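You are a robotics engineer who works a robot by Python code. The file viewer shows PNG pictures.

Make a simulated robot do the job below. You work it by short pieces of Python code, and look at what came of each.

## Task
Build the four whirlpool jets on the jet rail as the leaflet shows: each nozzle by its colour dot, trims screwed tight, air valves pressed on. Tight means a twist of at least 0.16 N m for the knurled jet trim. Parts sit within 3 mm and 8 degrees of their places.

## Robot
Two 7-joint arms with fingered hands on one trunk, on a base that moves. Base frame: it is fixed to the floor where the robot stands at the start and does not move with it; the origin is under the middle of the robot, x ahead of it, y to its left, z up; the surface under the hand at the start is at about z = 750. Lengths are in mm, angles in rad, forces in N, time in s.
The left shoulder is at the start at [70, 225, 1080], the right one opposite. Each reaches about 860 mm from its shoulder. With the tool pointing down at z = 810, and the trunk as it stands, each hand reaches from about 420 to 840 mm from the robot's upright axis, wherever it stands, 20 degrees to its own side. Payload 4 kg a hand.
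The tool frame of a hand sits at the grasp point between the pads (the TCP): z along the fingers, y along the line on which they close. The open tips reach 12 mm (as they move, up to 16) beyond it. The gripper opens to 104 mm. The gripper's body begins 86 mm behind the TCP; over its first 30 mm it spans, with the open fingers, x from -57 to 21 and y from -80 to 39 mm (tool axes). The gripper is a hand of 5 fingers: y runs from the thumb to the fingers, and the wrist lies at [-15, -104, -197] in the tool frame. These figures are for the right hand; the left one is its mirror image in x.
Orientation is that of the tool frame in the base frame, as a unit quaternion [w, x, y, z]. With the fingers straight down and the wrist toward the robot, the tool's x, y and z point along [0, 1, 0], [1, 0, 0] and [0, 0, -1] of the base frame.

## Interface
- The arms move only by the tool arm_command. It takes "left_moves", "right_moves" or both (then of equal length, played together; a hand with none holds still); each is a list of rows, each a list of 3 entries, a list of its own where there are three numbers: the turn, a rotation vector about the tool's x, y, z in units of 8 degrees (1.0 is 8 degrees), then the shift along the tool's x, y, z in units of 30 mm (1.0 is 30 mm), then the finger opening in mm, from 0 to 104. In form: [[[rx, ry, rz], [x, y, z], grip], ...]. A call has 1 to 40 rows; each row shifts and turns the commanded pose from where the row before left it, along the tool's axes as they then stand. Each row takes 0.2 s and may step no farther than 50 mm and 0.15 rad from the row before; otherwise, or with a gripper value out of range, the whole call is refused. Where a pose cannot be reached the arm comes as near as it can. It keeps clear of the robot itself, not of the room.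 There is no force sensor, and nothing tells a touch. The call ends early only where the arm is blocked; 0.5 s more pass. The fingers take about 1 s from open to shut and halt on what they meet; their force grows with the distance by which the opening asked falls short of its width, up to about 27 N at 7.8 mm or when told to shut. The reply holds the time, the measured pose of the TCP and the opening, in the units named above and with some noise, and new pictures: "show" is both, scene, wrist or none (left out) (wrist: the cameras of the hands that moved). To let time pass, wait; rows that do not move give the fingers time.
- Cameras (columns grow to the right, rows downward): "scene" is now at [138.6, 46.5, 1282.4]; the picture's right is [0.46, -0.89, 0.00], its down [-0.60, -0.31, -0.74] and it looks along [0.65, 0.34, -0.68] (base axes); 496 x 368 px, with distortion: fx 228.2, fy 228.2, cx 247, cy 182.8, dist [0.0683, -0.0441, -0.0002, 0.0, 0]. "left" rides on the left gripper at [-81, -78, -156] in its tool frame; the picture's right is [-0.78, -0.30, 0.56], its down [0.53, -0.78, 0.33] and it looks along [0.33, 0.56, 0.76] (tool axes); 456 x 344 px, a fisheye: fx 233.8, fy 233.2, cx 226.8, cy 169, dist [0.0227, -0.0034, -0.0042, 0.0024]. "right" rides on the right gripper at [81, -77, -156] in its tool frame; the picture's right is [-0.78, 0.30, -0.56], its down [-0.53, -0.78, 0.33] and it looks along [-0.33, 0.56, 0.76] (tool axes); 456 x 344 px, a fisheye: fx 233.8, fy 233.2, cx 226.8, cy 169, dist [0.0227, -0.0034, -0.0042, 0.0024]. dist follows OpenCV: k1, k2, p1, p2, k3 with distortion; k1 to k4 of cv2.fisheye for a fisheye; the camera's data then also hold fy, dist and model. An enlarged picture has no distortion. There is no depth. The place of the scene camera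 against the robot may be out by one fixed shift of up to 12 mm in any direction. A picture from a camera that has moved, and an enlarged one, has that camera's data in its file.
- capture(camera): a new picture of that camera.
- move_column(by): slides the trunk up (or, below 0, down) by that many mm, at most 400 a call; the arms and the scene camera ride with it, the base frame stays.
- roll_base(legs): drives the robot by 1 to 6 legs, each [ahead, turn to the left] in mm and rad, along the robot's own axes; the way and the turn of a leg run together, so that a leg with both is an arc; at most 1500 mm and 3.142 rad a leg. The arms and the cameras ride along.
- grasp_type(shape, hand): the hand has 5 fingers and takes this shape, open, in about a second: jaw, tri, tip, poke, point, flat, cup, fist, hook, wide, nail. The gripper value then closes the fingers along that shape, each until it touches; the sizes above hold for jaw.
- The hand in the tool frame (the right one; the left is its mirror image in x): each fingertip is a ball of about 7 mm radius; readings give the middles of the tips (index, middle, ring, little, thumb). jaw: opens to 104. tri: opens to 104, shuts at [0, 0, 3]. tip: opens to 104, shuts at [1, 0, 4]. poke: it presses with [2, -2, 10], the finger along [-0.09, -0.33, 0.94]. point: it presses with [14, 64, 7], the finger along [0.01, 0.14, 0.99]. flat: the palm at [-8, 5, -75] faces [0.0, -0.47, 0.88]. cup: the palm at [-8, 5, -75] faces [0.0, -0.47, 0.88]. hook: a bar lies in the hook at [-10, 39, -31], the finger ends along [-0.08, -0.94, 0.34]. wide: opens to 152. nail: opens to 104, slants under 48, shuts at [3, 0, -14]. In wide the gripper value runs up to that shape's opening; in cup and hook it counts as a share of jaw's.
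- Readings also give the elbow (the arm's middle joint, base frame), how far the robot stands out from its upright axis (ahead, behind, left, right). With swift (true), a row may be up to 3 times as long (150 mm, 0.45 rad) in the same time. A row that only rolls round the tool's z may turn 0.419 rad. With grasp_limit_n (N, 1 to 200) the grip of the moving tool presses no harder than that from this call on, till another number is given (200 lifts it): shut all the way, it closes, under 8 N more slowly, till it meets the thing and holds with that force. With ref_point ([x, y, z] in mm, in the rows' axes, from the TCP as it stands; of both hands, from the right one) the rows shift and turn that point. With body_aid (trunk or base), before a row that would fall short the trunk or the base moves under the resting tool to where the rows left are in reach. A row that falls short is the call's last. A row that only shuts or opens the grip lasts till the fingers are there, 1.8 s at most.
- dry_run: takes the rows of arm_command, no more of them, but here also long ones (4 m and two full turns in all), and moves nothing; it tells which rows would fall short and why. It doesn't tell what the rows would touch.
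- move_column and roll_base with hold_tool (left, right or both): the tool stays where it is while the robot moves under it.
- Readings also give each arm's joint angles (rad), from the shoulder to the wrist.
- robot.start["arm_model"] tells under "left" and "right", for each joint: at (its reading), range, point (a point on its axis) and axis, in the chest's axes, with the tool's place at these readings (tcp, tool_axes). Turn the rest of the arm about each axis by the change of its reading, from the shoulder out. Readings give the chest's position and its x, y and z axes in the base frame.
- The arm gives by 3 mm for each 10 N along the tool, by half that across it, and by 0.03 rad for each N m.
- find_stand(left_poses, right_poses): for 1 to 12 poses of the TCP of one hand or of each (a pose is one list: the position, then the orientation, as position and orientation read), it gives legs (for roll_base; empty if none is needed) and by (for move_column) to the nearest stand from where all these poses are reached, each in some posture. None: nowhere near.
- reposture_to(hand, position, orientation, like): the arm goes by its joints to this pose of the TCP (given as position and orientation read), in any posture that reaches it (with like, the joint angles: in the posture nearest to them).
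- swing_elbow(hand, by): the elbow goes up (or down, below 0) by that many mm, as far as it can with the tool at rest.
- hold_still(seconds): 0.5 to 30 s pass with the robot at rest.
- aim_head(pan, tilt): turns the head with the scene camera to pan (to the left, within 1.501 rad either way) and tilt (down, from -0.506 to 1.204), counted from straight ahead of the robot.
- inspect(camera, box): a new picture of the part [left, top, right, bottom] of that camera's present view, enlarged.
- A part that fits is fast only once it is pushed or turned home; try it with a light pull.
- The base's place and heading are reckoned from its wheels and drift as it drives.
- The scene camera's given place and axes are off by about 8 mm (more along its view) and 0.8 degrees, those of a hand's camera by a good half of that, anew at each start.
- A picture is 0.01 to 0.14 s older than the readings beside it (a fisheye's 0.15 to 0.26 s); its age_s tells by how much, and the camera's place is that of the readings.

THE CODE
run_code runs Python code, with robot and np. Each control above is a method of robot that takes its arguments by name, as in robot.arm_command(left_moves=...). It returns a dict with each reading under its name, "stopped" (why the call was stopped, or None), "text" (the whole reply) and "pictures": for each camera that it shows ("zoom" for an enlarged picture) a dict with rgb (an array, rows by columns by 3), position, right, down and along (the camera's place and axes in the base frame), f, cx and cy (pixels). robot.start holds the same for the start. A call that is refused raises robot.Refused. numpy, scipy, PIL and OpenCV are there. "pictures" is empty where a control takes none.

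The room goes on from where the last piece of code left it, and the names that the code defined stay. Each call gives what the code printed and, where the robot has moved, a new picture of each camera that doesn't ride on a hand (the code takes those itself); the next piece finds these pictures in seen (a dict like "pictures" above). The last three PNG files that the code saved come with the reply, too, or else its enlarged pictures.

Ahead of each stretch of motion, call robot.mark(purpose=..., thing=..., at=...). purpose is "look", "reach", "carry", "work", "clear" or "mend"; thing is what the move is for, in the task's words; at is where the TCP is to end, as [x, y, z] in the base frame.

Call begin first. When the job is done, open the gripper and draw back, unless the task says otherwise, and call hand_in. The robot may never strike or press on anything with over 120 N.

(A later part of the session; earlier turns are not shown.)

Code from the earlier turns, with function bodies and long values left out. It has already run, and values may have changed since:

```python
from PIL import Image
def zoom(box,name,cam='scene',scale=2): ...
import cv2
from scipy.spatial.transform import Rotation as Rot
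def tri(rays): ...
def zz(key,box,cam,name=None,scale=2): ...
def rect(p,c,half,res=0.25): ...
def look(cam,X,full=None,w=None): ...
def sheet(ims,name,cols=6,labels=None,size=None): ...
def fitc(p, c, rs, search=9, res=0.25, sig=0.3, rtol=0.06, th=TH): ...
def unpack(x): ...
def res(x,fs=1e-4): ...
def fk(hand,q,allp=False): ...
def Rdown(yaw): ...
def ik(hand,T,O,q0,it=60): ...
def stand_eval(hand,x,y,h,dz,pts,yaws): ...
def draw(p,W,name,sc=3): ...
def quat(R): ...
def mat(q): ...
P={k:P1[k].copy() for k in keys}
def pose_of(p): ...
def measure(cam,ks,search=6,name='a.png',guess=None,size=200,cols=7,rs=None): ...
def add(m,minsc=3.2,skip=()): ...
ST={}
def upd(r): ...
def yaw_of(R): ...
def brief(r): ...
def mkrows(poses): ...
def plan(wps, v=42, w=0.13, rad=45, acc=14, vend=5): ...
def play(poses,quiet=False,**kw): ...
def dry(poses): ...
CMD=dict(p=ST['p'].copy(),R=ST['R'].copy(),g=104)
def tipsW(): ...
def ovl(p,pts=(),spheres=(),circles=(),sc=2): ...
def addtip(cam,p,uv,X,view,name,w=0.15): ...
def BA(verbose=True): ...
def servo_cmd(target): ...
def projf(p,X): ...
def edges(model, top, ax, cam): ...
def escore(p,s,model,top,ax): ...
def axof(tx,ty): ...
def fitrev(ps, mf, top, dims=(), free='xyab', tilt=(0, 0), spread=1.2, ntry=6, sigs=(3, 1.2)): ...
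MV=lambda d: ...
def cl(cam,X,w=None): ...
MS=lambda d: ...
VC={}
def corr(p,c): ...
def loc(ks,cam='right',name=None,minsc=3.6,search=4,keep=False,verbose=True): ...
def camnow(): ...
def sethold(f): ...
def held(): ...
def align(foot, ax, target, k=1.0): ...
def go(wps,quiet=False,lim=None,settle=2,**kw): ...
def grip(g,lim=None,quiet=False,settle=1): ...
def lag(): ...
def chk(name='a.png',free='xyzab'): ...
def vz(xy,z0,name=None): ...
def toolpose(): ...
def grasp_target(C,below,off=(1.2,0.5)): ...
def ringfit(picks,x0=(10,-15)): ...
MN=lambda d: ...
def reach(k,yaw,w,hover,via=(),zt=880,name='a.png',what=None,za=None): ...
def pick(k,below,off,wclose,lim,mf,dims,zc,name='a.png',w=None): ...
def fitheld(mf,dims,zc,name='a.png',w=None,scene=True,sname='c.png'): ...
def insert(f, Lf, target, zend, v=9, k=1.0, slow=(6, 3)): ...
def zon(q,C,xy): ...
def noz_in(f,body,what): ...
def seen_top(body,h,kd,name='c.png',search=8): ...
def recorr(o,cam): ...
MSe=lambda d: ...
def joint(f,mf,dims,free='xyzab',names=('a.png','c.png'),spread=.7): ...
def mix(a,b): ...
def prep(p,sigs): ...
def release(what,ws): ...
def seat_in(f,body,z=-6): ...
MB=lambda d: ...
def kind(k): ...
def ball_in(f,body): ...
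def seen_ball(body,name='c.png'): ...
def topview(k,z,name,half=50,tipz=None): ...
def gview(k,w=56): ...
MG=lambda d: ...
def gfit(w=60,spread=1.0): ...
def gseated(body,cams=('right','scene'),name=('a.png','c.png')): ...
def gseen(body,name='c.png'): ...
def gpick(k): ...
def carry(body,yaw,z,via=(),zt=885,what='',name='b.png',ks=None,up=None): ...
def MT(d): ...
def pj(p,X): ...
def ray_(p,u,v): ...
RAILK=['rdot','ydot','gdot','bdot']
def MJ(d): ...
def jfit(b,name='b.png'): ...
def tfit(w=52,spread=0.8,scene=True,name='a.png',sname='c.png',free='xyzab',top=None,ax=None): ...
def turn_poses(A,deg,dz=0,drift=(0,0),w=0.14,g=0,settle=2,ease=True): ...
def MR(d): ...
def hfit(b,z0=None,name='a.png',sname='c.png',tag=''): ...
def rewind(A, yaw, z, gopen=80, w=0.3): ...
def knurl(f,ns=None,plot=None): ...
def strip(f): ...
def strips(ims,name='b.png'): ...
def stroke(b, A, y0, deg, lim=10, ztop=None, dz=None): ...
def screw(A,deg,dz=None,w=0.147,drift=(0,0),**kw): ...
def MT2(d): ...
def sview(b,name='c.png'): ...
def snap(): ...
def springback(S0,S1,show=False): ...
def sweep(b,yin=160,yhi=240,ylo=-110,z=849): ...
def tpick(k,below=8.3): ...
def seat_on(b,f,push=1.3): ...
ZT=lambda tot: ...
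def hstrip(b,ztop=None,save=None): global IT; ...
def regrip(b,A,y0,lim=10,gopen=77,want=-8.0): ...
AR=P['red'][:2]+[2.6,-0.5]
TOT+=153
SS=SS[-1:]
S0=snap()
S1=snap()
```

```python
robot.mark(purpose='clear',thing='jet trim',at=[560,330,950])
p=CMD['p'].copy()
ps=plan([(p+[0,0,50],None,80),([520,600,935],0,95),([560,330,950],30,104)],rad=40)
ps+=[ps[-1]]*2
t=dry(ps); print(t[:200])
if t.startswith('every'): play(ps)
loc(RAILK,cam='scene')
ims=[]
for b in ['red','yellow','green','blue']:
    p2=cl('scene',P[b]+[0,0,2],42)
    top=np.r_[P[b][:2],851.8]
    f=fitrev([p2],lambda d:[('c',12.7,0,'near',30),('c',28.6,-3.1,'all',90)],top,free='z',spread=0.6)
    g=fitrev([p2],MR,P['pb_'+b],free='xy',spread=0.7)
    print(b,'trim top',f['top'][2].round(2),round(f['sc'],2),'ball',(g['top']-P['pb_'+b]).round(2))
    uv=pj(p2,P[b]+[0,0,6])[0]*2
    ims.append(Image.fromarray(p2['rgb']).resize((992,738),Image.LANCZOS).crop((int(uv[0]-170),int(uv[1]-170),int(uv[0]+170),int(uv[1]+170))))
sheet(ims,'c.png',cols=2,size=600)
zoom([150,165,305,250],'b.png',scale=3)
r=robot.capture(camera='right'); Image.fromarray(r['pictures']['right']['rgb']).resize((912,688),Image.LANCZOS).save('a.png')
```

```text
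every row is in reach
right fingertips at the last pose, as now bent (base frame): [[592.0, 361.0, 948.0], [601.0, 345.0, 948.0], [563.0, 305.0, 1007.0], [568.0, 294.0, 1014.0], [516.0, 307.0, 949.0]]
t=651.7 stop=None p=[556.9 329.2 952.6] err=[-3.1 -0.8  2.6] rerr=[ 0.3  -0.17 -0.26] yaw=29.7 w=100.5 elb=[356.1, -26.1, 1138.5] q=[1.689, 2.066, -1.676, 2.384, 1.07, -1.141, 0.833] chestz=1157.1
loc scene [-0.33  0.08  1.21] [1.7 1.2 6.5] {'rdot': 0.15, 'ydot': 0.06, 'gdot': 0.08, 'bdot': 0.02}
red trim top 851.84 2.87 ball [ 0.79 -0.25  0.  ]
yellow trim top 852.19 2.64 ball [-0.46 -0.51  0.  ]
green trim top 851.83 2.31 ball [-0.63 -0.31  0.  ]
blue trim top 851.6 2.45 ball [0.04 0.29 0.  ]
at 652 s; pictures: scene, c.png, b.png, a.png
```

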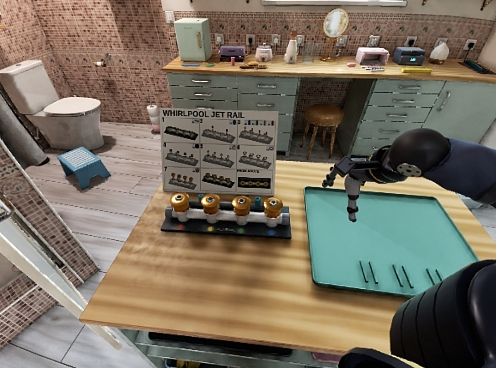

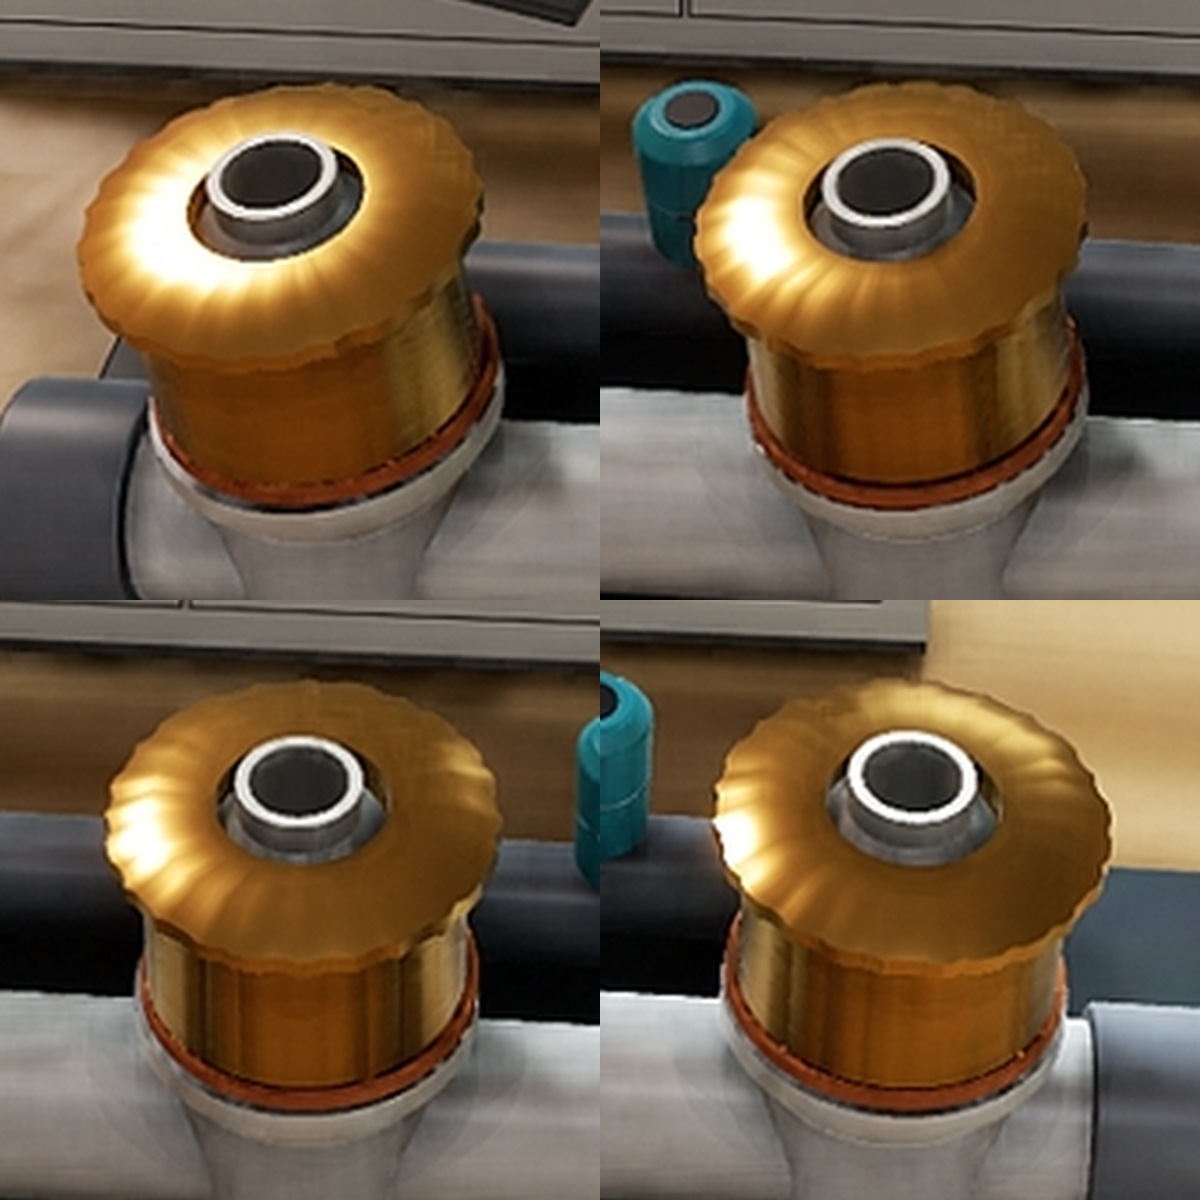

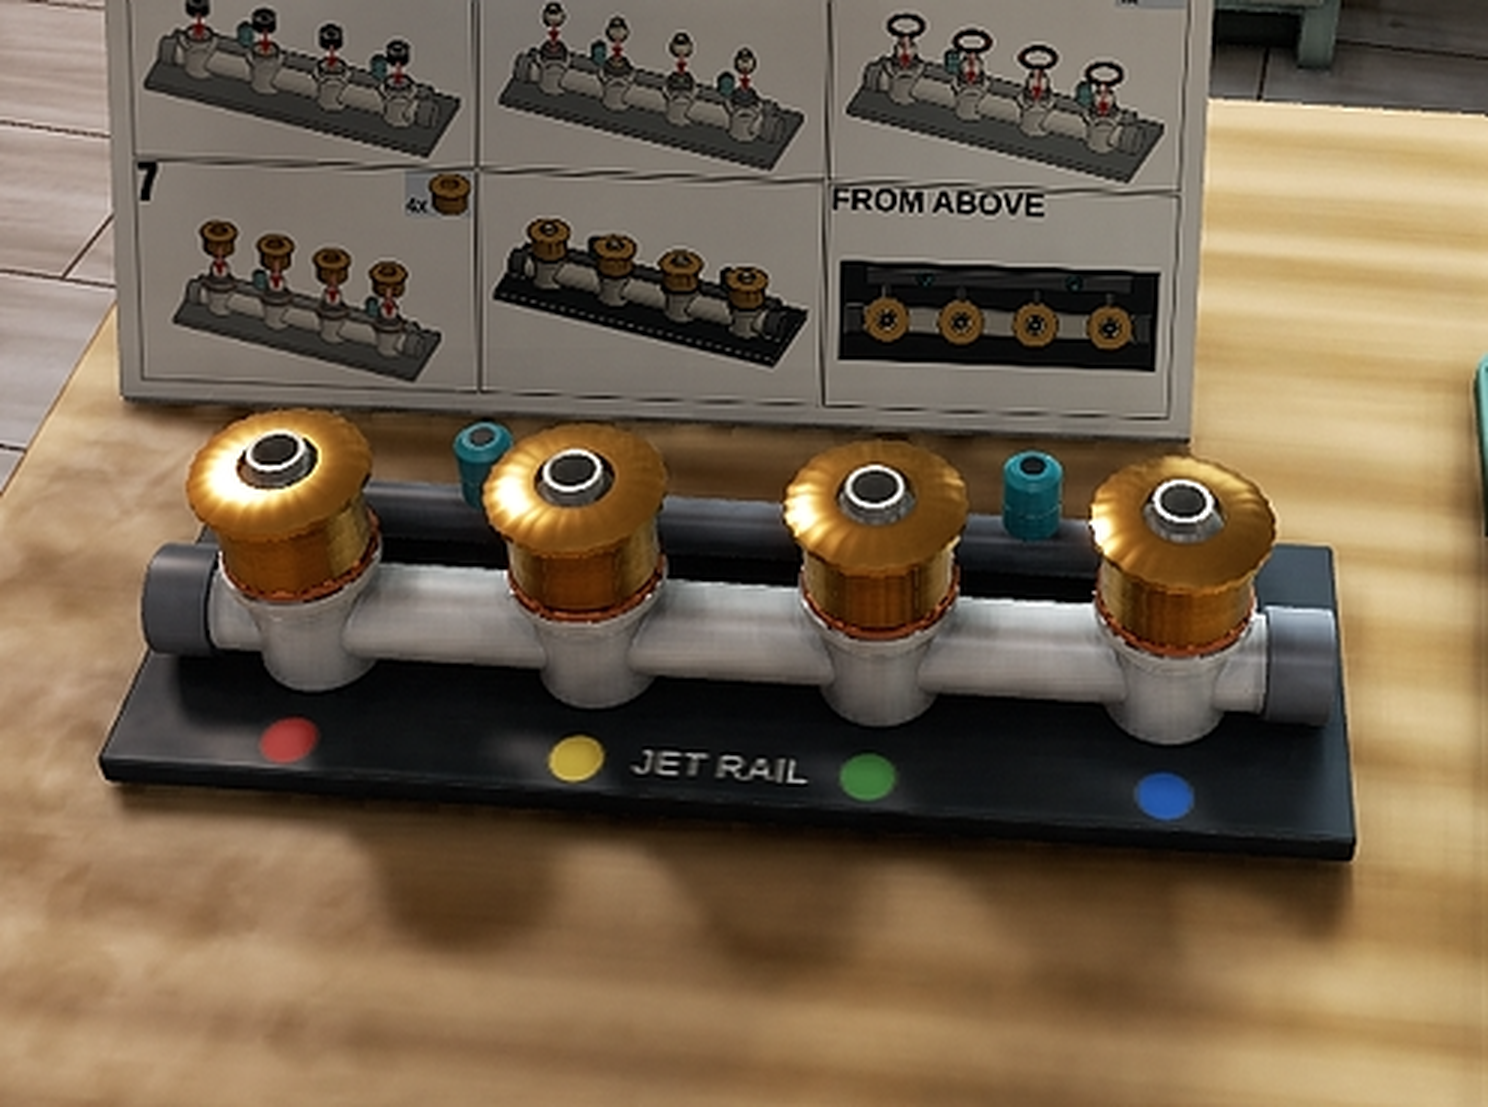

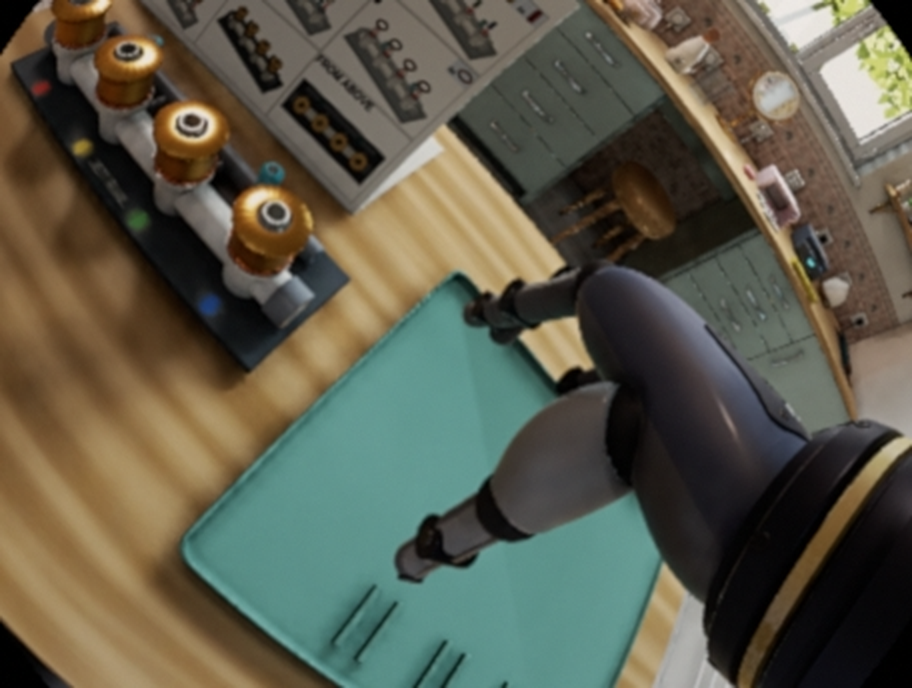

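```python
p0=robot.inspect(camera='scene',box=[150,165,305,250])['pictures']['zoom']
pc=cl('scene',P['green']+[0,0,-40],230)
# valves relative to the rail as it now stands
for k in ['valveA','valveB']:
    p2=cl('scene',P[k]-[0,0,10],42)
    f=fitrev([p2],lambda d:[('c',4.5,0,'all',40)],P[k],free='z',spread=0.8)
    print(k,'top z',f['top'][2].round(2),'map',P[k][2].round(2),round(f['sc'],2))
# rail shift: dots seen with the camera correction that held all along
Rw=Rot.from_rotvec(np.radians([0.03,-0.05,-0.1])).as_matrix()
hsv=cv2.cvtColor(p0['rgb'],cv2.COLOR_RGB2HSV)
for k in RAILK:
    uv=pj(p0,P[k])[0]; u,v=int(uv[0]),int(uv[1])
    s=hsv[v-16:v+17,u-16:u+17].astype(float); m=(s[...,1]>90)&(s[...,2]>90)
    yy,xx=np.nonzero(m); o,d=ray_(p0,u-16+xx.mean(),v-16+yy.mean())
    o=o+[0.6,-0.9,-1.3]; X=o+d*(P[k][2]-o[2])/d[2]
    print(k,(X-P[k]).round(1),m.sum())
zoom([300,180,496,300],'a.png',scale=2)
```

```text
valveA top z 814.88 map 813.95 3.33
valveB top z 813.66 map 813.3 1.73
rdot [-4.8 -1.6  0. ] 209
ydot [-4.5 -3.1  0. ] 219
gdot [-4.8 -4.9  0. ] 172
bdot [-4.3 -6.4  0. ] 227
at 652 s; pictures: a.png
```

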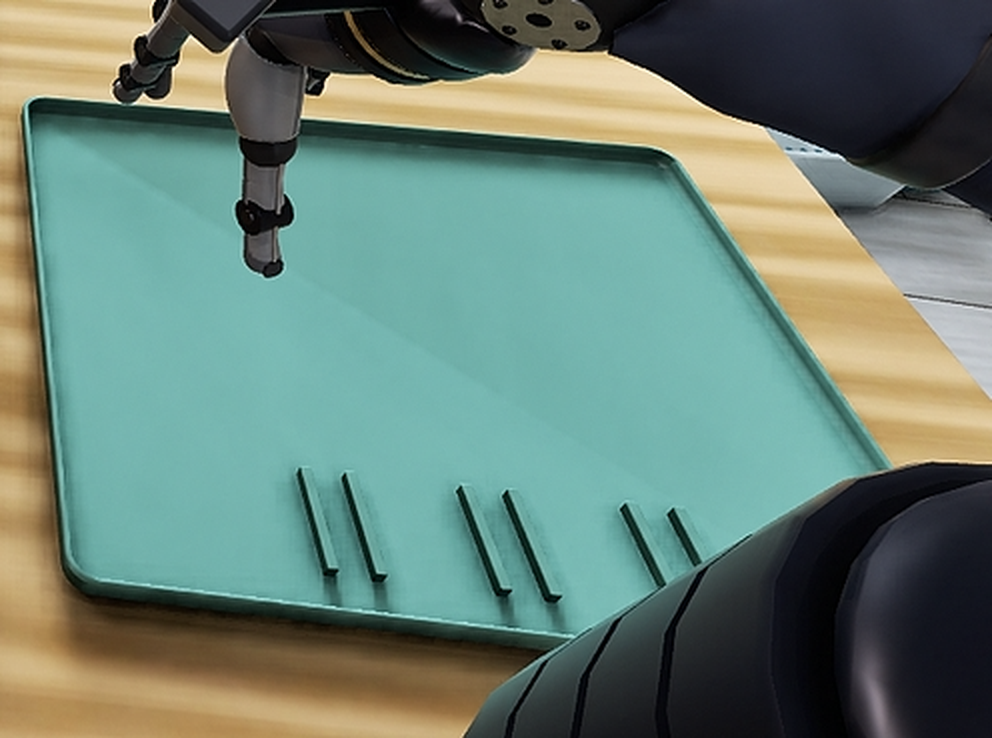

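```python
print(type(VC),list(VC.keys()))
VC.pop('scene',None)
m=measure('scene',RAILK,search=7,name='tmp.jpg')
for k in RAILK: print(k,(m[k]['C']-P[k]).round(1),round(float(m[k]['sc']),1))
print(ST['w'],ST['p'])
```

```text
at64(633.4), np.float64(995.6)), (np.float64(0.6417), np.float64(-0.1096), np.float64(-0.7591))), ('scene', (np.float64(102.5), np.float64(414.4), np.float64(1353.7)), (np.float64(0.7143), np.float64(0.2337), np.float64(-0.6597))), ('right', (np.float64(466.4), np.float64(635.4), np.float64(997.3)), (np.float64(0.6391), np.float64(-0.1178), np.float64(-0.7601))), ('right', (np.float64(699.0), np.float64(147.5), np.float64(966.7)), (np.float64(0.6478), np.float64(-0.072), np.float64(-0.7584))), ('scene', (np.float64(101.7), np.float64(414.8), np.float64(1352.5)), (np.float64(0.7146), np.float64(0.2337), np.float64(-0.6593))), ('right', (np.float64(610.5), np.float64(589.8), np.float64(1048.2)), (np.float64(-0.4997), np.float64(0.4115), np.float64(-0.7622))), ('scene', (np.float64(101.7), np.float64(415.0), np.float64(1356.1)), (np.float64(0.7146), np.float64(0.2336), np.float64(-0.6594))), ('right', (np.float64(604.1), np.float64(578.5), np.float64(1004.9)), (np.float64(-0.4765), np.float64(0.4474), np.float64(-0.7569))), ('scene', (np.float64(101.7), np.float64(414.6), np.float64(1356.1)), (np.float64(0.7146), np.float64(0.2337), np.float64(-0.6593))), ('right', (np.float64(605.0), np.float64(577.0), np.float64(1000.9)), (np.float64(-0.4756), np.float64(0.4477), np.float64(-0.7572))), ('right', (np.float64(623.0), np.float64(771.6), np.float64(999.1)), (np.float64(-0.28), np.float64(-0.5933), np.float64(-0.7547))), ('scene', (np.float64(101.9), np.float64(415.1), np.float64(1352.8)), (np.float64(0.7145), np.float64(0.2335), np.float64(-0.6595))), ('right',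 (np.float64(596.5), np.float64(583.7), np.float64(1003.0)), (np.float64(-0.4463), np.float64(0.4693), np.float64(-0.7619))), ('right', (np.float64(607.5), np.float64(770.5), np.float64(1000.9)), (np.float64(-0.2225), np.float64(-0.6069), np.float64(-0.7629))), ('right', (np.float64(596.1), np.float64(582.7), np.float64(1006.0)), (np.float64(-0.4477), np.float64(0.4694), np.float64(-0.7611))), ('right', (np.float64(608.3), np.float64(771.6), np.float64(1003.8)), (np.float64(-0.221), np.float64(-0.6044), np.float64(-0.7655))), ('scene', (np.float64(101.7), np.float64(414.7), np.float64(1353.4)), (np.float64(0.7146), np.float64(0.2337), np.float64(-0.6593))), ('right', (np.float64(596.7), np.float64(582.4), np.float64(1003.5)), (np.float64(-0.4478), np.float64(0.4668), np.float64(-0.7626))), ('right', (np.float64(587.9), np.float64(781.9), np.float64(1000.0)), (np.float64(-0.0897), np.float64(-0.6368), np.float64(-0.7657))), ('right', (np.float64(579.0), np.float64(574.3), np.float64(999.7)), (np.float64(-0.3568), np.float64(0.5392), np.float64(-0.7629))), ('right', (np.float64(432.7), np.float64(691.6), np.float64(997.7)), (np.float64(0.641), np.float64(0.1092), np.float64(-0.7597))), ('scene', (np.float64(102.0), np.float64(414.4), np.float64(1356.9)), (np.float64(0.7144), np.float64(0.2339), np.float64(-0.6595))), ('right', (np.float64(441.3), np.float64(722.7), np.float64(996.7)), (np.float64(0.6429), np.float64(-0.0788), np.float64(-0.7619))), ('right', (np.float64(452.7), np.float64(748.3), np.float64(996.1)), (np.float64(0.6072), np.float64(-0.2288), np.float64(-0.7609))), ('scene', (np.float64(101.7), np.float64(414.9), np.float64(1354.4)), (np.float64(0.7146), np.float64(0.2337), np.float64(-0.6593))), ('right', (np.float64(456.2), np.float64(750.2), np.float64(999.1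)), (np.float64(0.6044), np.float64(-0.2427), np.float64(-0.7587))), ('right', (np.float64(553.2), np.float64(36.5), np.float64(968.3)), (np.float64(0.6078), np.float64(-0.2314), np.float64(-0.7597))), ('scene', (np.float64(101.6), np.float64(414.7), np.float64(1348.2)), (np.float64(0.7146), np.float64(0.2338), np.float64(-0.6593))), ('scene', (np.float64(101.6), np.float64(415.0), np.float64(1354.4)), (np.float64(0.7146), np.float64(0.2337), np.float64(-0.6593))), ('right', (np.float64(529.5), np.float64(663.7), np.float64(1044.2)), (np.float64(-0.2175), np.float64(0.609), np.float64(-0.7628))), ('scene', (np.float64(101.7), np.float64(414.9), np.float64(1357.1)), (np.float64(0.7146), np.float64(0.2337), np.float64(-0.6593))), ('right', (np.float64(523.3), np.float64(650.3), np.float64(1002.2)), (np.float64(-0.1907), np.float64(0.6482), np.float64(-0.7372))), ('scene', (np.float64(101.2), np.float64(414.7), np.float64(1357.2)), (np.float64(0.7148), np.float64(0.2338), np.float64(-0.659))), ('right', (np.float64(525.7), np.float64(655.3), np.float64(997.8)), (np.float64(-0.2073), np.float64(0.6349), np.float64(-0.7442))), ('scene', (np.float64(101.5), np.float64(415.1), np.float64(1357.1)), (np.float64(0.7147), np.float64(0.2336), np.float64(-0.6593))), ('right', (np.float64(525.7), np.float64(645.1), np.float64(989.6)), (np.float64(-0.2063), np.float64(0.679), np.float64(-0.7046))), ('scene', (np.float64(101.4), np.float64(415.4), np.float64(1357.1)), (np.float64(0.7147), np.float64(0.2334), np.float64(-0.6593))), ('right', (np.float64(530.1), np.float64(660.9), np.float64(1005.4)), (np.float64(-0.2303), np.float64(0.6052), np.float64(-0.762))), ('scene', (np.float64(101.1), np.float64(415.3), np.float64(1357.2)), (np.float64(0.7148), np.float64(0.2336), np.float64(-0.6591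))), ('right', (np.float64(530.7), np.float64(661.4), np.float64(1002.3)), (np.float64(-0.2305), np.float64(0.6071), np.float64(-0.7604))), ('scene', (np.float64(102.0), np.float64(415.8), np.float64(1357.3)), (np.float64(0.7144), np.float64(0.2332), np.float64(-0.6597))), ('right', (np.float64(515.8), np.float64(885.9), np.float64(1000.2)), (np.float64(0.202), np.float64(-0.621), np.float64(-0.7574))), ('right', (np.float64(538.3), np.float64(661.6), np.float64(1002.8)), (np.float64(-0.2599), np.float64(0.5928), np.float64(-0.7622))), ('right', (np.float64(523.9), np.float64(885.1), np.float64(1000.9)), (np.float64(0.1658), np.float64(-0.6305), np.float64(-0.7583))), ('right', (np.float64(535.0), np.float64(662.4), np.float64(1004.9)), (np.float64(-0.2548), np.float64(0.5946), np.float64(-0.7626))), ('right', (np.float64(522.7), np.float64(883.7), np.float64(1004.3)), (np.float64(0.16), np.float64(-0.6251), np.float64(-0.764))), ('scene', (np.float64(102.4), np.float64(415.1), np.float64(1362.7)), (np.float64(0.7142), np.float64(0.2335), np.float64(-0.6598))), ('right', (np.float64(535.2), np.float64(662.5), np.float64(1004.2)), (np.float64(-0.2539), np.float64(0.5961), np.float64(-0.7617))), ('right', (np.float64(522.7), np.float64(884.6), np.float64(1000.7)), (np.float64(0.1724), np.float64(-0.6222), np.float64(-0.7637))), ('right', (np.float64(536.2), np.float64(663.7), np.float64(1001.1)), (np.float64(-0.2602), np.float64(0.594), np.float64(-0.7613))), ('right', (np.float64(520.6), np.float64(884.9), np.float64(999.7)), (np.float64(0.1756), np.float64(-0.6217), np.float64(-0.7633))), ('scene', (np.float64(102.9), np.float64(415.4), np.float64(1363.1)), (np.float64(0.714), np.float64(0.2334), np.float64(-0.6601))), ('right', (np.float64(533.2), np.float64(663.0), np.float64(1000.8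)), (np.float64(-0.2492), np.float64(0.5998), np.float64(-0.7604))), ('right', (np.float64(458.3), np.float64(866.6), np.float64(999.5)), (np.float64(0.4975), np.float64(-0.4118), np.float64(-0.7635))), ('scene', (np.float64(102.6), np.float64(416.0), np.float64(1359.3)), (np.float64(0.714), np.float64(0.2334), np.float64(-0.6601))), ('right', (np.float64(486.6), np.float64(881.3), np.float64(999.6)), (np.float64(0.3683), np.float64(-0.5271), np.float64(-0.7658))), ('right', (np.float64(510.6), np.float64(886.5), np.float64(999.9)), (np.float64(0.232), np.float64(-0.6037), np.float64(-0.7627))), ('scene', (np.float64(101.5), np.float64(415.0), np.float64(1359.5)), (np.float64(0.7147), np.float64(0.2337), np.float64(-0.6593))), ('scene', (np.float64(101.7), np.float64(414.8), np.float64(1360.9)), (np.float64(0.7146), np.float64(0.2337), np.float64(-0.6593)))]
rdot [-0.1  0.   0. ] 5.2
ydot [-0.1 -0.   0. ] 7.0
gdot [ 0.  -0.1  0. ] 5.6
bdot [0. 0. 0.] 5.4
100.5 [556.9 329.2 952.6]
at 652 s; pictures: 3743_zoom.png, 3744_zoom.png, 3745_zoom.png
```

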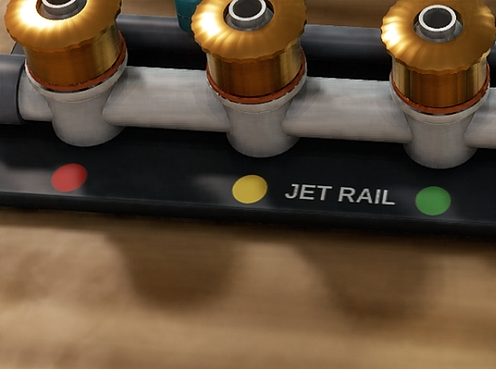

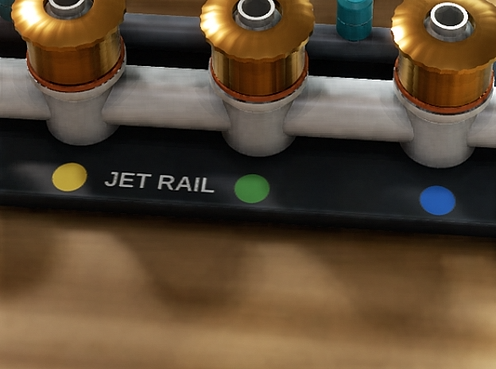

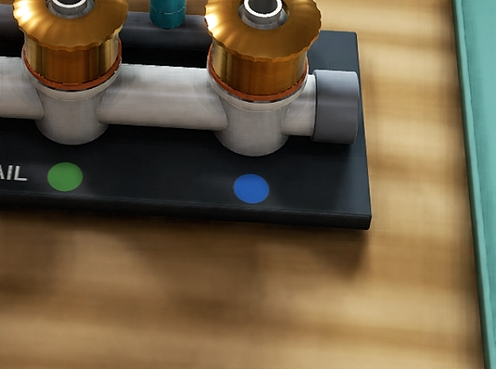

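```python
VC.clear()
m=measure('scene',RAILK,search=7,name='tmp.jpg')
for k in RAILK: print(k,(m[k]['C']-P[k]).round(1),round(float(m[k]['sc']),1))
zoom([150,165,305,250],'b.png',scale=2)
```

```text
rdot [-3.3 -1.6  0. ] 5.2
ydot [-2.5 -1.4  0. ] 7.1
gdot [-1.7 -1.1  0. ] 5.5
bdot [-0.9 -0.9  0. ] 5.5
at 652 s; pictures: b.png
```

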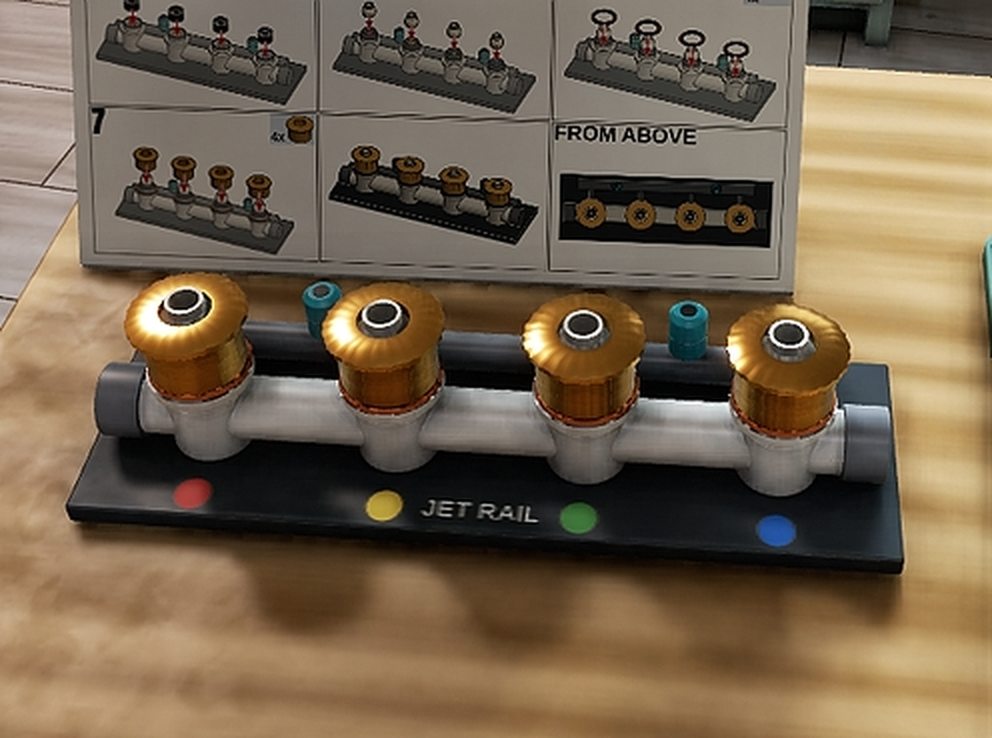

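Request:
hand_in()

```text
Handed in.
```

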